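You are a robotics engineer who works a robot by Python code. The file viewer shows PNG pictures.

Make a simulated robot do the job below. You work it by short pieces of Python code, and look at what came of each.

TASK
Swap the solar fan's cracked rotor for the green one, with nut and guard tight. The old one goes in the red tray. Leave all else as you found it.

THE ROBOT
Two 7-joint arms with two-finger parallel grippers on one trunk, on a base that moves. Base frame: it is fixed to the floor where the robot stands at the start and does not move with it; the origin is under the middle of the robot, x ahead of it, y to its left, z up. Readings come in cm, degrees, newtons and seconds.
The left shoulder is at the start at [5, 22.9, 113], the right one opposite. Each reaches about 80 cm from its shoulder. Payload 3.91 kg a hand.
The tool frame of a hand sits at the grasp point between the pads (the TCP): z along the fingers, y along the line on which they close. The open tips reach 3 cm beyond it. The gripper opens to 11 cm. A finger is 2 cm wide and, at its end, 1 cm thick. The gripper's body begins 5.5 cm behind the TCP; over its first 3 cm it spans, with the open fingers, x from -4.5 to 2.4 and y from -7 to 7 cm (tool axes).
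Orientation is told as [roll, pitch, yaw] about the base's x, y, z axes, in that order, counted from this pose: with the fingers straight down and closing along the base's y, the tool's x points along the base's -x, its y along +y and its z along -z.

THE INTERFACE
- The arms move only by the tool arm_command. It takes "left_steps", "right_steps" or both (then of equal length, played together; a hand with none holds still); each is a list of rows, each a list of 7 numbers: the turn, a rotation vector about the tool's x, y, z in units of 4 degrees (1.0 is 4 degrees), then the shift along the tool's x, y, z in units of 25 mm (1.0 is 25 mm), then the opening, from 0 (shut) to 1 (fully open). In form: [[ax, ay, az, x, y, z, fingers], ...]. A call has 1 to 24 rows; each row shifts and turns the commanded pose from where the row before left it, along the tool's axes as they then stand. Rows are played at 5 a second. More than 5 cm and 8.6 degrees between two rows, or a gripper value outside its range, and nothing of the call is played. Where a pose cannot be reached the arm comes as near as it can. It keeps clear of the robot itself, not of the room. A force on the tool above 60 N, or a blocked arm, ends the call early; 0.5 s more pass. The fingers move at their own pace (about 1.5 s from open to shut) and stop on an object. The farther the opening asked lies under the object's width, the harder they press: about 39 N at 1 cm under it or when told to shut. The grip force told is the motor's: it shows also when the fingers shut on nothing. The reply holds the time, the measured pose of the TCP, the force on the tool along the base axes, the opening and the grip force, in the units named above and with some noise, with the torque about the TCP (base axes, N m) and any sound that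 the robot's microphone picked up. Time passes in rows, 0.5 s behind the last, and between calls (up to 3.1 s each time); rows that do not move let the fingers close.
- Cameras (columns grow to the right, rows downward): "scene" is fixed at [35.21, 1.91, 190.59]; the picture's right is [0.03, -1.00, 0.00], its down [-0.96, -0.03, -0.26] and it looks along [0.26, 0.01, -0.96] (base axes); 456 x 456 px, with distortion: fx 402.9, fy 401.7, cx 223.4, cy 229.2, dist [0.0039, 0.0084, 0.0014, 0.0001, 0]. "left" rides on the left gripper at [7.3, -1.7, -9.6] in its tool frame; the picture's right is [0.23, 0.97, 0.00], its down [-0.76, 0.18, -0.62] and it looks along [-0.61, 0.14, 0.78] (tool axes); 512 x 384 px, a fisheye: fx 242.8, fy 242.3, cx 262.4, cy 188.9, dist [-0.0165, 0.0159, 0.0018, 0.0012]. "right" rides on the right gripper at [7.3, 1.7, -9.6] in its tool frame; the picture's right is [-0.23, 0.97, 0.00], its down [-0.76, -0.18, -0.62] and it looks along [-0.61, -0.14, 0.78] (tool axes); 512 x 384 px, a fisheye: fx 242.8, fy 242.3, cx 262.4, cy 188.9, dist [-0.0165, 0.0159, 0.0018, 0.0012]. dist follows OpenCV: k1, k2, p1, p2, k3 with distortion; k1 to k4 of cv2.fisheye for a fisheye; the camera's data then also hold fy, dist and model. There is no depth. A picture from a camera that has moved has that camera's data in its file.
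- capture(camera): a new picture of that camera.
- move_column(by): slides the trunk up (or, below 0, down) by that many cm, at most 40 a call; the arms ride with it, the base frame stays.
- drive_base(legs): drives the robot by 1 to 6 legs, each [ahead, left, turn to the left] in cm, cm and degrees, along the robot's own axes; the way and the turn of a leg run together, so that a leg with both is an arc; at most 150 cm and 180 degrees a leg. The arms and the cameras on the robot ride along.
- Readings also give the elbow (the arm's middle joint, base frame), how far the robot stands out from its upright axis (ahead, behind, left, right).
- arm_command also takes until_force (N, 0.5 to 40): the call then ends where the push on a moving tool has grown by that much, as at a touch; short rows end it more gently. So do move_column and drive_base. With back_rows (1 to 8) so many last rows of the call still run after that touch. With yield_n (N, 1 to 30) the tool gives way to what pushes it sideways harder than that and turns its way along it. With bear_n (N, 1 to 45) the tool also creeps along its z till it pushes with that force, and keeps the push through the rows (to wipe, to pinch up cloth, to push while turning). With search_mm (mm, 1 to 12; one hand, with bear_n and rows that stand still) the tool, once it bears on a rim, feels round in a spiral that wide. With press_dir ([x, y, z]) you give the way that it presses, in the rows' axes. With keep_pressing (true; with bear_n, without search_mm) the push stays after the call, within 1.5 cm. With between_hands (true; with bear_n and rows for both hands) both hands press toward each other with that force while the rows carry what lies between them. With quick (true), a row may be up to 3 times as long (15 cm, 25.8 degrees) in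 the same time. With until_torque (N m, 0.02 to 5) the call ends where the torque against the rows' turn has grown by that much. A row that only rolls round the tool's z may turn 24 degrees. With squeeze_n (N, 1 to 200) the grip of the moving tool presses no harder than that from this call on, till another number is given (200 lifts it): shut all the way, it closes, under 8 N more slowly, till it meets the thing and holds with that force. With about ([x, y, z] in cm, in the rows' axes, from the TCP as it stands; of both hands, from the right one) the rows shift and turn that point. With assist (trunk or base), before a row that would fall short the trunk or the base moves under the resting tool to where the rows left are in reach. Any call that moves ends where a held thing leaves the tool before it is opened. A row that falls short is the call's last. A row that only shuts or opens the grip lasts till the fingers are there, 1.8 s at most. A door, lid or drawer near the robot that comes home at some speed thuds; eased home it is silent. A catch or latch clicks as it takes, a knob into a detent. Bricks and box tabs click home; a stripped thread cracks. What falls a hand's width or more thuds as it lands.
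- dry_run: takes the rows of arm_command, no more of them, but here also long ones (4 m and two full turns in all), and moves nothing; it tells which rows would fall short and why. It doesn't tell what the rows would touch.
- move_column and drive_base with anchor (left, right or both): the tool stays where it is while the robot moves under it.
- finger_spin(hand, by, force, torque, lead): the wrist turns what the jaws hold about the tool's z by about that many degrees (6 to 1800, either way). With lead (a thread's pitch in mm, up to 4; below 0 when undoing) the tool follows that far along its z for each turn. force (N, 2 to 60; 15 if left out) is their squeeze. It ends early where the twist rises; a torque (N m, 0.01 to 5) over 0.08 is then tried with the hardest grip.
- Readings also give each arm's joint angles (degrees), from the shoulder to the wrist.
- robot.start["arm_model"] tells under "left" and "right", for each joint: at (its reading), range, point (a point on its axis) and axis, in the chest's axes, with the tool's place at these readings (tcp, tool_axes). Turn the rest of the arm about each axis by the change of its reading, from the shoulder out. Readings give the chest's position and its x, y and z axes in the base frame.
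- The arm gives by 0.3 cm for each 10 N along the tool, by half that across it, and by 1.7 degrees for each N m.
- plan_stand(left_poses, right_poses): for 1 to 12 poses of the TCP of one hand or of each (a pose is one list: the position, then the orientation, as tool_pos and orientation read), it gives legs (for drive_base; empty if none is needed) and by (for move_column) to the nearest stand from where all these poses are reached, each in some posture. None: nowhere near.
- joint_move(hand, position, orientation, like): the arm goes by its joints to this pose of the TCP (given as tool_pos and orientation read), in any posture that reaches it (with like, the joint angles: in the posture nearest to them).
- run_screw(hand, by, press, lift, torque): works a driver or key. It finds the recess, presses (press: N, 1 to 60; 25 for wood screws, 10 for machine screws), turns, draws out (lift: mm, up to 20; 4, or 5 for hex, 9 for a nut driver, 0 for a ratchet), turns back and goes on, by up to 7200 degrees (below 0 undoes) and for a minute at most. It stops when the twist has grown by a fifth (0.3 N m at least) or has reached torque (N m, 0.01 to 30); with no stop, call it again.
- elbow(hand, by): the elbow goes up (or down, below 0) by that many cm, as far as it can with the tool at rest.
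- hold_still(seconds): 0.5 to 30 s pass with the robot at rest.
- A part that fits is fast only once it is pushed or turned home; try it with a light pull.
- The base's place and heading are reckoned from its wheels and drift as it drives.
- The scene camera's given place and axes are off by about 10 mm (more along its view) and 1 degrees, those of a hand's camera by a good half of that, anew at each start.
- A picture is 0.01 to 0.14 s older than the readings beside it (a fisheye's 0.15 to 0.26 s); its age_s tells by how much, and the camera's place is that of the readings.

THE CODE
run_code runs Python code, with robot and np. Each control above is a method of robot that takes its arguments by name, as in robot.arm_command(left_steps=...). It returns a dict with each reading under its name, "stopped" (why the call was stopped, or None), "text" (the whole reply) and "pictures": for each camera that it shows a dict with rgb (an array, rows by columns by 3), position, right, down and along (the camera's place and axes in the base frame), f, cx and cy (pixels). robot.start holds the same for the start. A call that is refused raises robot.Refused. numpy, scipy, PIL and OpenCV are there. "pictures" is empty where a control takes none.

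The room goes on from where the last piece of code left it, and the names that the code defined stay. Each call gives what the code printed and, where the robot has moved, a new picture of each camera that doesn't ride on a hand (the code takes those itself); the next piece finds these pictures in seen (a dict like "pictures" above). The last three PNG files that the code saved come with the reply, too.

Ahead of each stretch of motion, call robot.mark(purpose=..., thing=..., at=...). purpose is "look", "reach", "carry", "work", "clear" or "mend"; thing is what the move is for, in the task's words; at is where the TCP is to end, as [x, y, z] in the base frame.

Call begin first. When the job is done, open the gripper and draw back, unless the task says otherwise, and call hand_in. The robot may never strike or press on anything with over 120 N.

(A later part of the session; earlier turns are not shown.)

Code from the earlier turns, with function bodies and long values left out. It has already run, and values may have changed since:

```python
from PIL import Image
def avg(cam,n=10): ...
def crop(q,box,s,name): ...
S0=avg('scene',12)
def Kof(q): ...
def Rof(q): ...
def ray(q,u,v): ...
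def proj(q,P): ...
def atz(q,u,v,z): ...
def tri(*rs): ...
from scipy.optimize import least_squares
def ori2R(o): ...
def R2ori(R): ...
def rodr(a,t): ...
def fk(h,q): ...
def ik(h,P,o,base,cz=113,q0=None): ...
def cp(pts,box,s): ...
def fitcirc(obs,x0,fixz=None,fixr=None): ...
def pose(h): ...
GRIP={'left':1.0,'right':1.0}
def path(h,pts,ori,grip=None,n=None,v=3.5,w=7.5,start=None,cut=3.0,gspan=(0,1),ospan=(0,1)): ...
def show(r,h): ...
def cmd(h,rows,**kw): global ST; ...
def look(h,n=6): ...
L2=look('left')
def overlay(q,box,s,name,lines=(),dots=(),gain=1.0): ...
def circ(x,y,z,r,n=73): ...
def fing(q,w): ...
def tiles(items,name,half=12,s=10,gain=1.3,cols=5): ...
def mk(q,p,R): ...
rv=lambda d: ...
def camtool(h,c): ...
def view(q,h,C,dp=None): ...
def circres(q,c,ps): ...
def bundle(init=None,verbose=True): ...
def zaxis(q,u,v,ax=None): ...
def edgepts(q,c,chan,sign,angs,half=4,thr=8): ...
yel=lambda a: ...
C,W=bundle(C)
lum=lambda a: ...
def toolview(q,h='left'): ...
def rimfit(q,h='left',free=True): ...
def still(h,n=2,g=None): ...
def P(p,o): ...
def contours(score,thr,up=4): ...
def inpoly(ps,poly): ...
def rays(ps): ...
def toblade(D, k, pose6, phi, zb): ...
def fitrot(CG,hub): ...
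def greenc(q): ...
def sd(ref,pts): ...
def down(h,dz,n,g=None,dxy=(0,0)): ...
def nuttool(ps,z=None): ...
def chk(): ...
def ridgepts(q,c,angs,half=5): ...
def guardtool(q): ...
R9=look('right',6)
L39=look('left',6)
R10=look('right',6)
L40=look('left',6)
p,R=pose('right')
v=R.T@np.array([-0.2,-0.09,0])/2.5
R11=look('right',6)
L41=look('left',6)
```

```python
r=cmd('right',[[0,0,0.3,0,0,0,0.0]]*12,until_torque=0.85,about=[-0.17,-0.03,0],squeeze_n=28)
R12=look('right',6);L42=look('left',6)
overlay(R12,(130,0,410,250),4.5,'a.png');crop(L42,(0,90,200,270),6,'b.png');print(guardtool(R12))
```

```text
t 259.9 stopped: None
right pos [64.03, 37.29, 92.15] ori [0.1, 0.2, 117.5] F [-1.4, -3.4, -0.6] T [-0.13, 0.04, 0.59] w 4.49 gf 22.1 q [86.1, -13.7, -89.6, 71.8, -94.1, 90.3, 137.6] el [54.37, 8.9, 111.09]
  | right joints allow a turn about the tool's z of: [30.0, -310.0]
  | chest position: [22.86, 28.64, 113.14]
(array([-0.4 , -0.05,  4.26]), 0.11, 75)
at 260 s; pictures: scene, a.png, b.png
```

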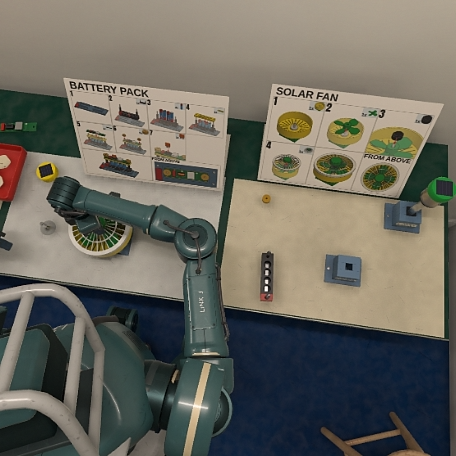

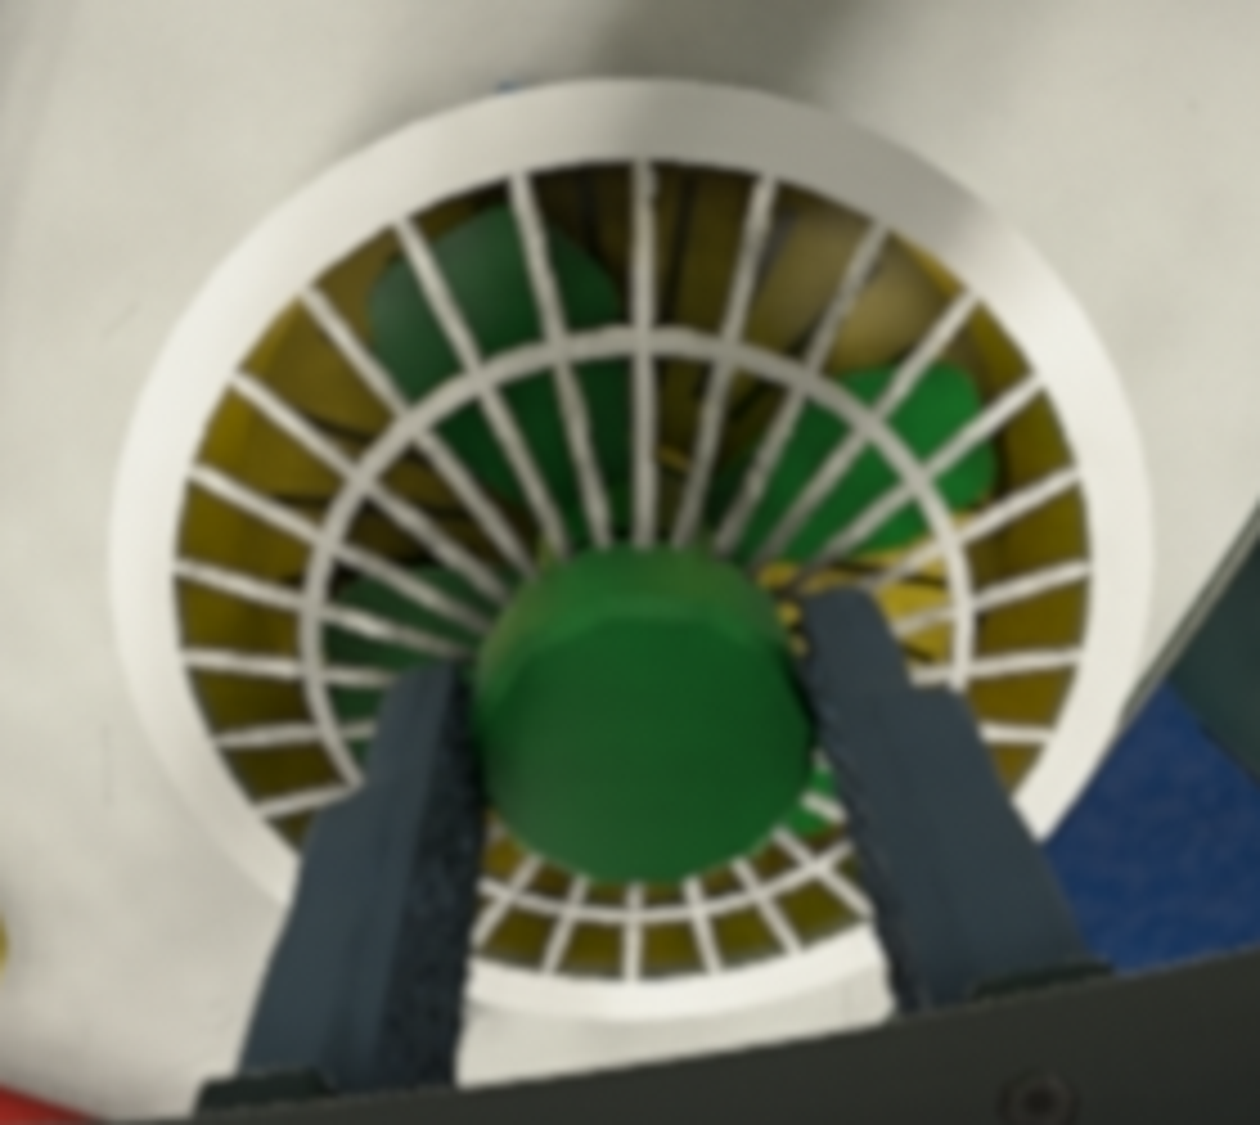

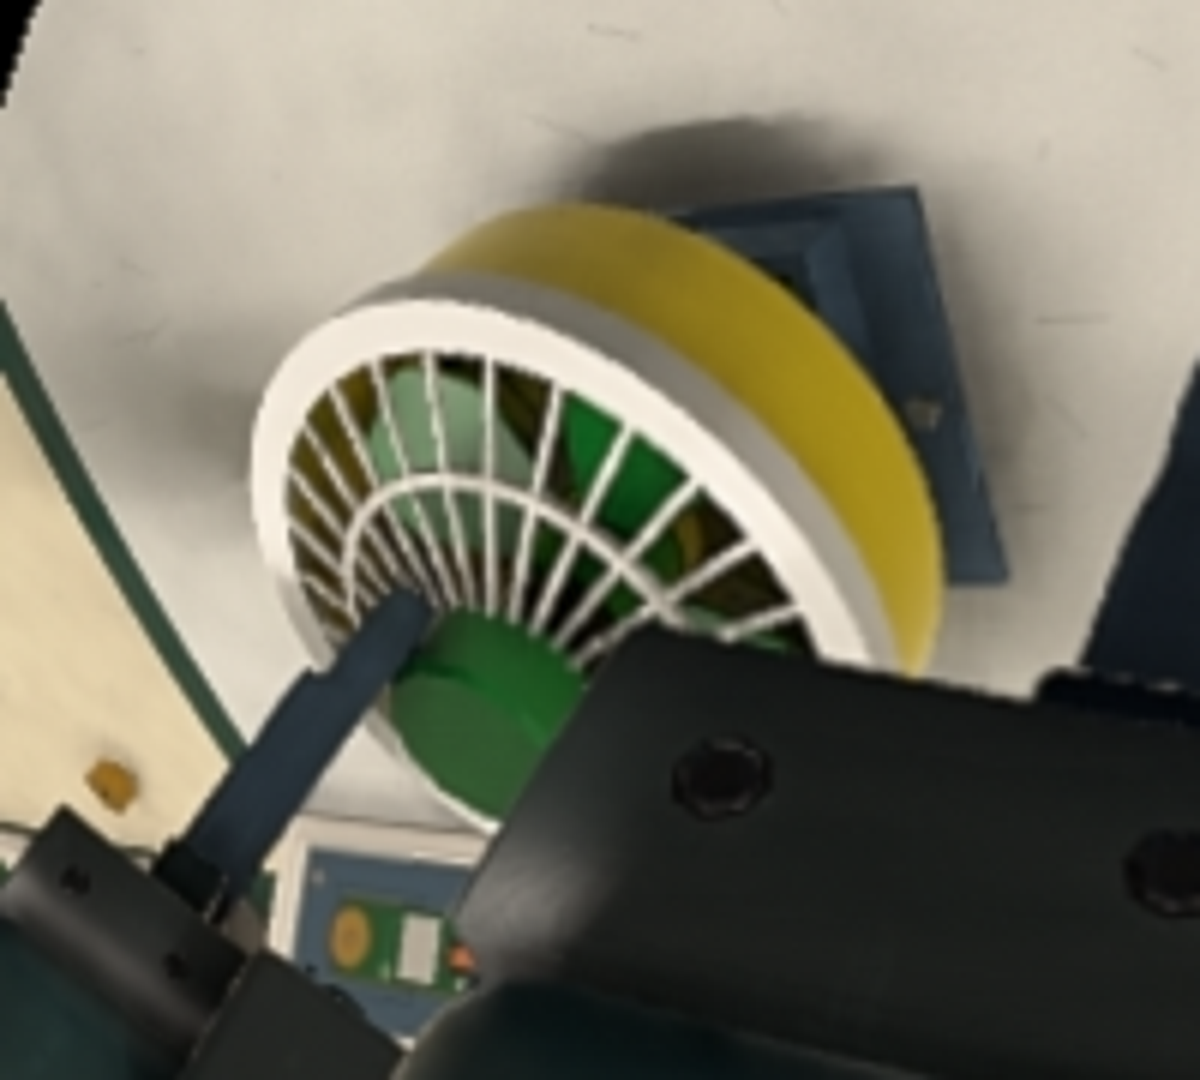

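```python
def seat(q,a0,a1,b0,b1,name):
    w=view(q,'left',C);ax=np.array([64.1,37.4]);zr=87.2;zb_=81.3
    for it in range(3):
        h=5 if it==0 else 2.5
        pr=edgepts(w,[*ax,zr,7.2],lambda a:a[...,2],1,np.arange(a0,a1,2.3),half=h,thr=25)
        pb=edgepts(w,[*ax,zb_,7.81],yel,-1,np.arange(b0,b1,3),half=h+2,thr=8)
        f=lambda x:np.r_[circres(w,[x[0],x[1],x[2],7.2],pr),circres(w,[x[0],x[1],x[3],7.81],pb)]
        s=least_squares(f,[*ax,zr,zb_],loss='cauchy',f_scale=.4,diff_step=1e-5);ax=s.x[:2];zr,zb_=s.x[2:]
    print(s.x,'ring over housing bottom',round(zr-zb_,2),np.median(abs(s.fun)),len(pr),len(pb))
    overlay(w,(10,95,180,240),6,name,[circ(*ax,zr,7.2),circ(*ax,zb_,7.81)])
seat(L2,90,260,100,190,'a.png');seat(L42,90,260,100,190,'b.png');seat(L39,90,260,100,190,'c.png')
```

```text
[64.26 37.22 86.98 81.97] ring over housing bottom 5.01 0.0842077168551667 64 25
[64.12 37.3  87.14 82.15] ring over housing bottom 4.99 0.06385562373217368 74 30
[64.27 37.3  87.48 82.16] ring over housing bottom 5.32 0.08802926606276709 74 30
at 260 s; pictures: a.png, b.png, c.png
```

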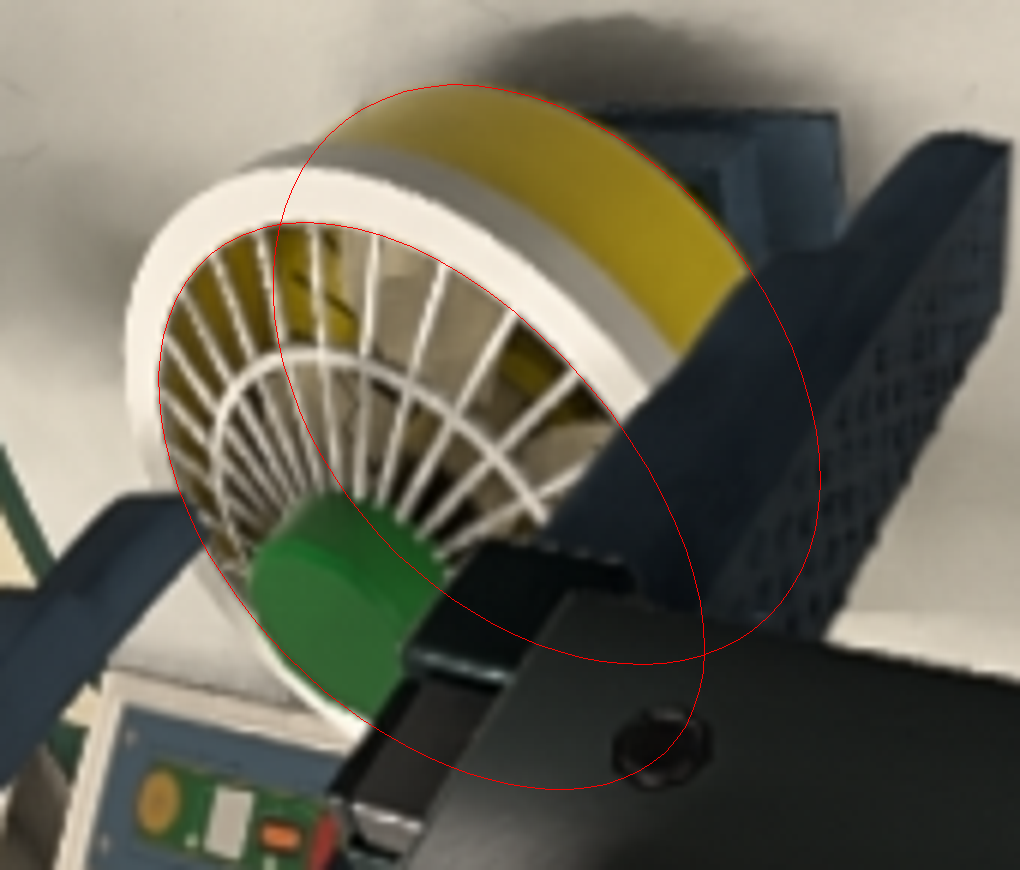

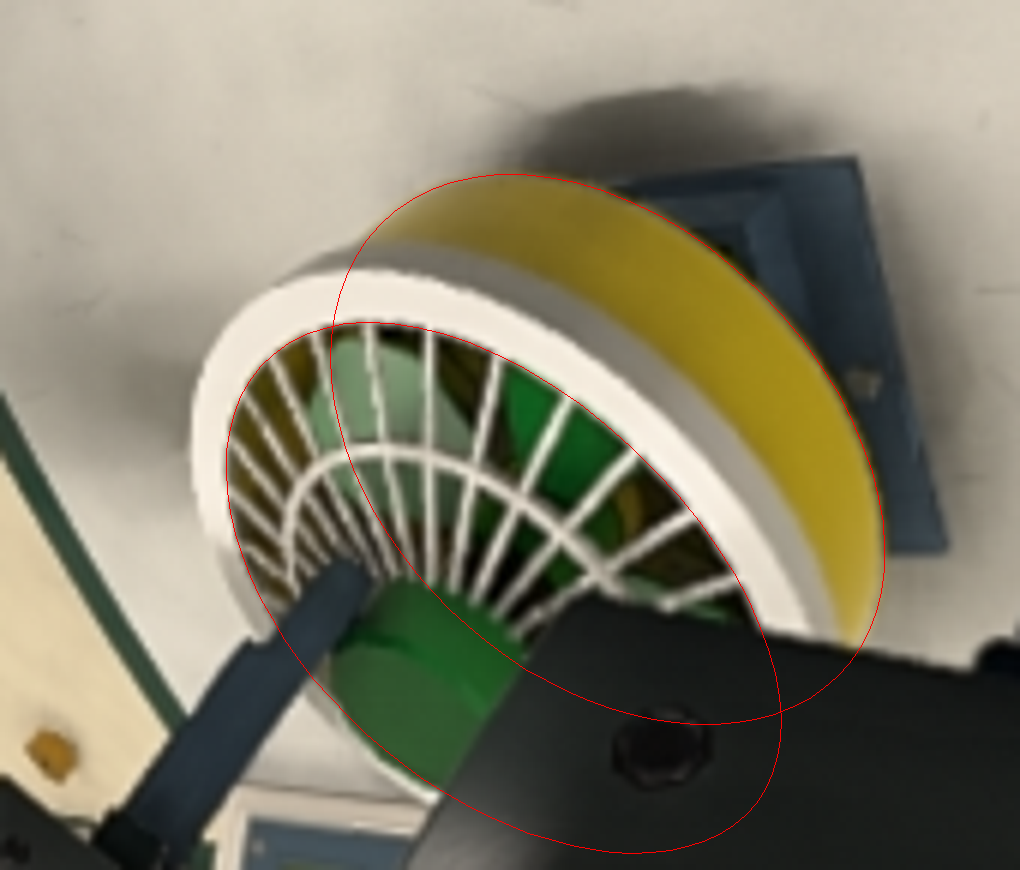

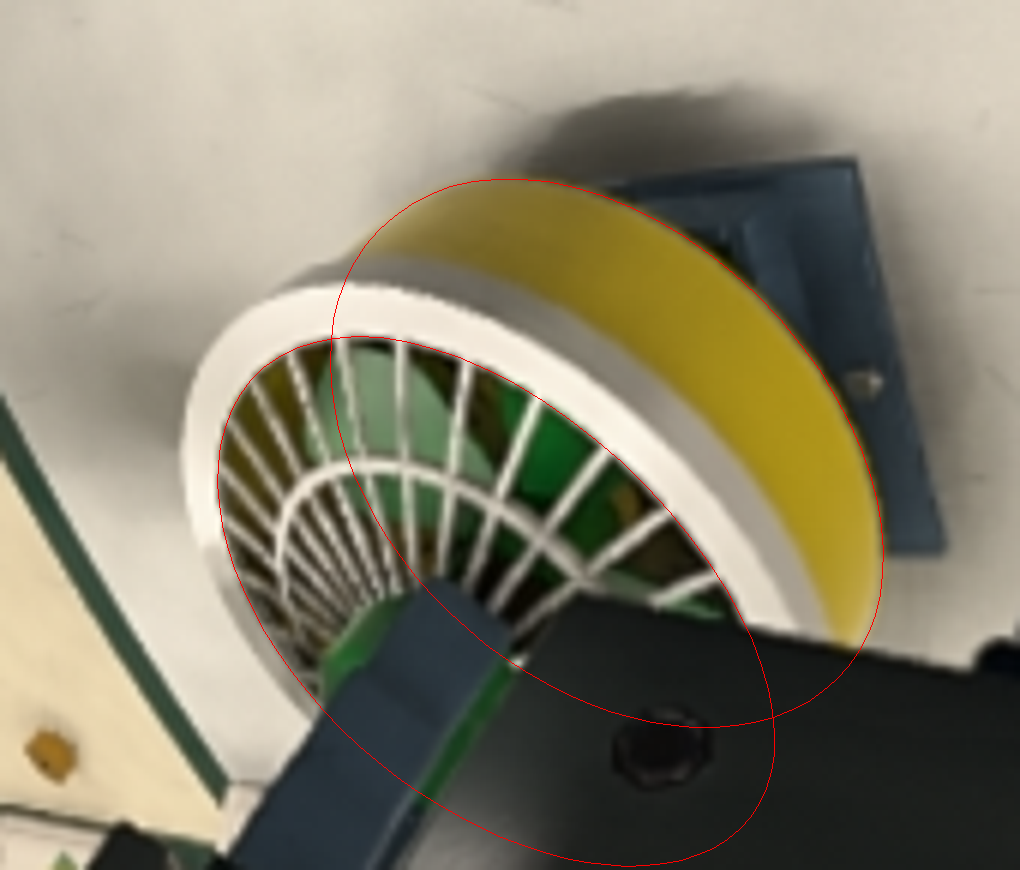

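```python
robot.mark(purpose='clear',thing='guard',at=[52,12,103])
p=pose('right')[0];GRIP['right']=0.62
rr=still('right',1,0.62)+path('right',[[p[0],p[1],100],[52,12,103]],[0,0,130],grip=1.0,n=12,cut=4,ospan=(0.15,1))
rl=[[0,0,0,0,0,0,float(g)] for g in np.linspace(GRIP['left'],1,len(rr))]
d=robot.dry_run(right_steps=rr,left_steps=rl);print(d['text'])
assert 'every row' in d['text']
r=robot.arm_command(right_steps=rr,left_steps=rl);ST=r;show(r,'both')
S6=avg('scene',8);L43=look('left',6)
seat(L43,90,260,100,190,'c.png')
im=Image.new('RGB',(456,480));im.paste(Image.fromarray(S0['rgb']).crop((0,70,456,310)),(0,0));im.paste(Image.fromarray(S6['rgb']).crop((0,70,456,310)),(0,240));im.resize((1277,1344),Image.LANCZOS).save('a.png')
crop(L43,(0,0,512,384),2,'b.png')
```

```text
every row is in reach
t 263.4 stopped: None
left pos [56.87, 59.81, 96.1] ori [-0.3, -0.4, -18.3] F [-0.4, 0.1, 0.4] T [0.0, 0.03, 0.01] w 10.94 gf 0.0 q [62.6, 98.9, -60.4, 135.6, 94.7, -88.3, 29.9] el [35.08, 81.16, 115.43]
right pos [51.65, 12.33, 102.64] ori [-0.3, -0.3, 128.9] F [0.1, -1.0, 0.2] T [0.02, 0.01, 0.01] w 10.8 gf 0.1 q [94.6, 37.9, -76.4, 128.6, -76.7, 100.1, 133.1] el [45.36, -16.51, 115.93]
  | left joints allow a turn about the tool's z of: [200.0, -140.0]
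  | right joints allow a turn about the tool's z of: [40.0, -300.0]
  | chest position: [22.88, 28.6, 113.2]
[64.17 37.15 86.97 81.92] ring over housing bottom 5.05 0.10099014601644928 59 22
at 263 s; pictures: scene, c.png, a.png, b.png
```

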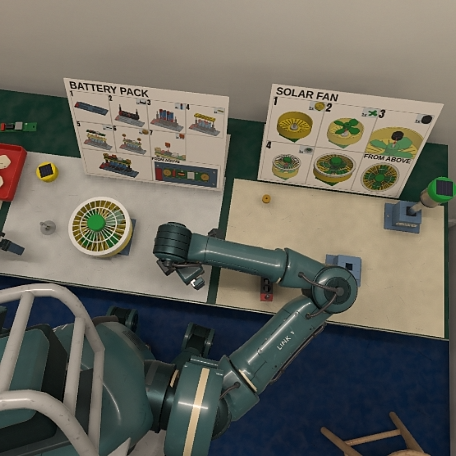

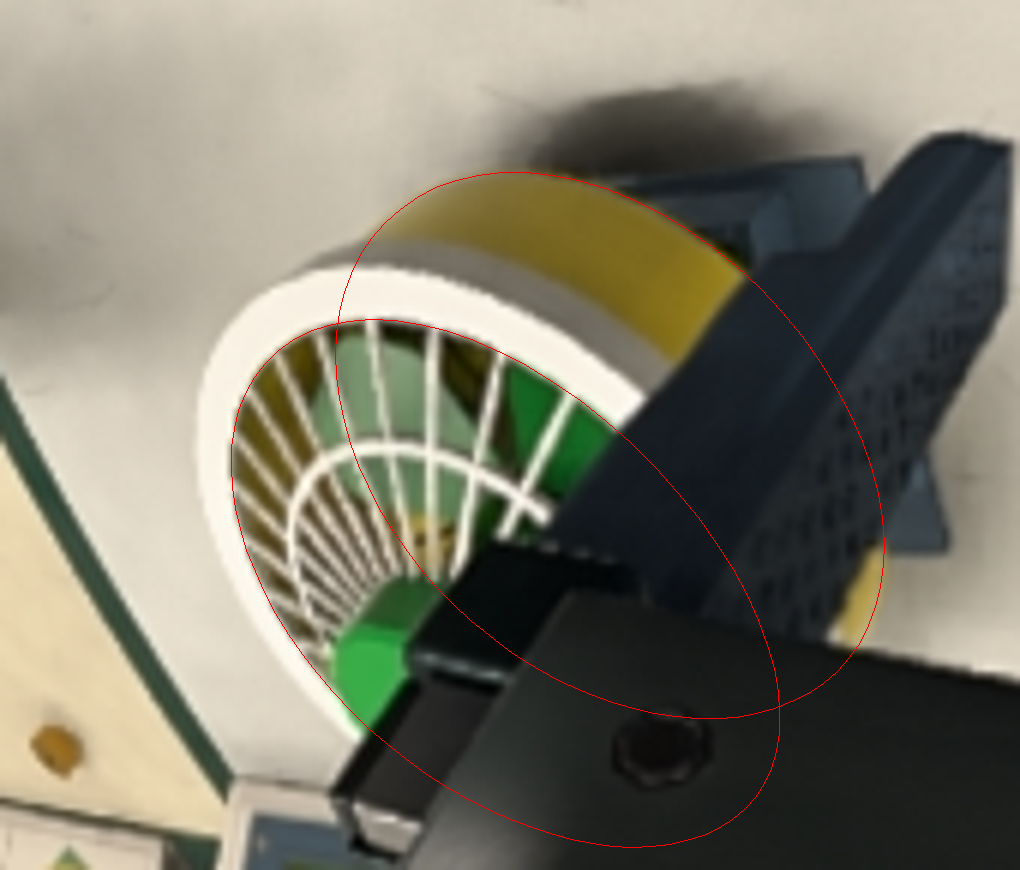

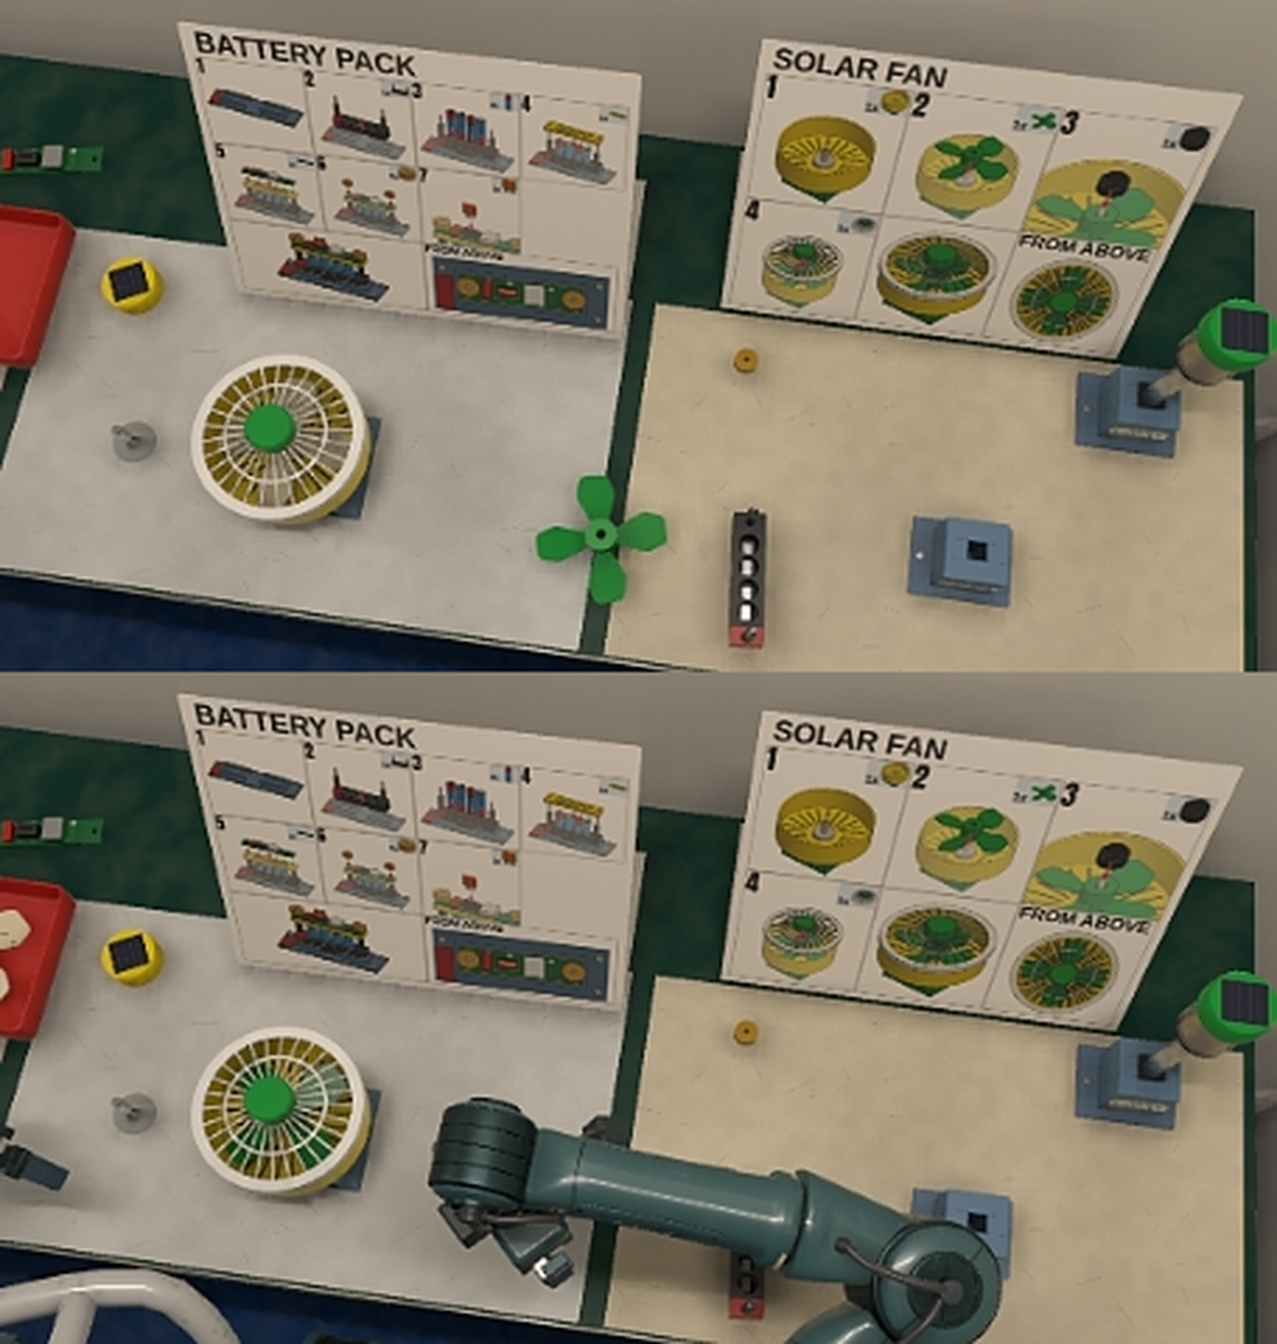

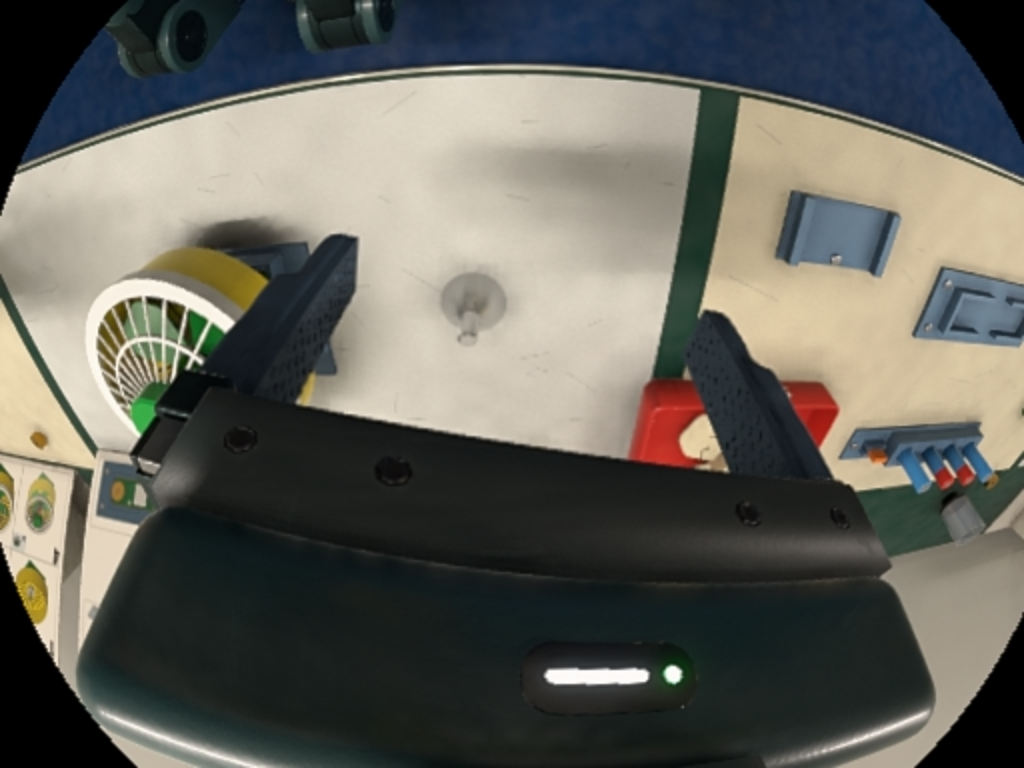

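Request:
hand_in()

```text
Handed in.
```

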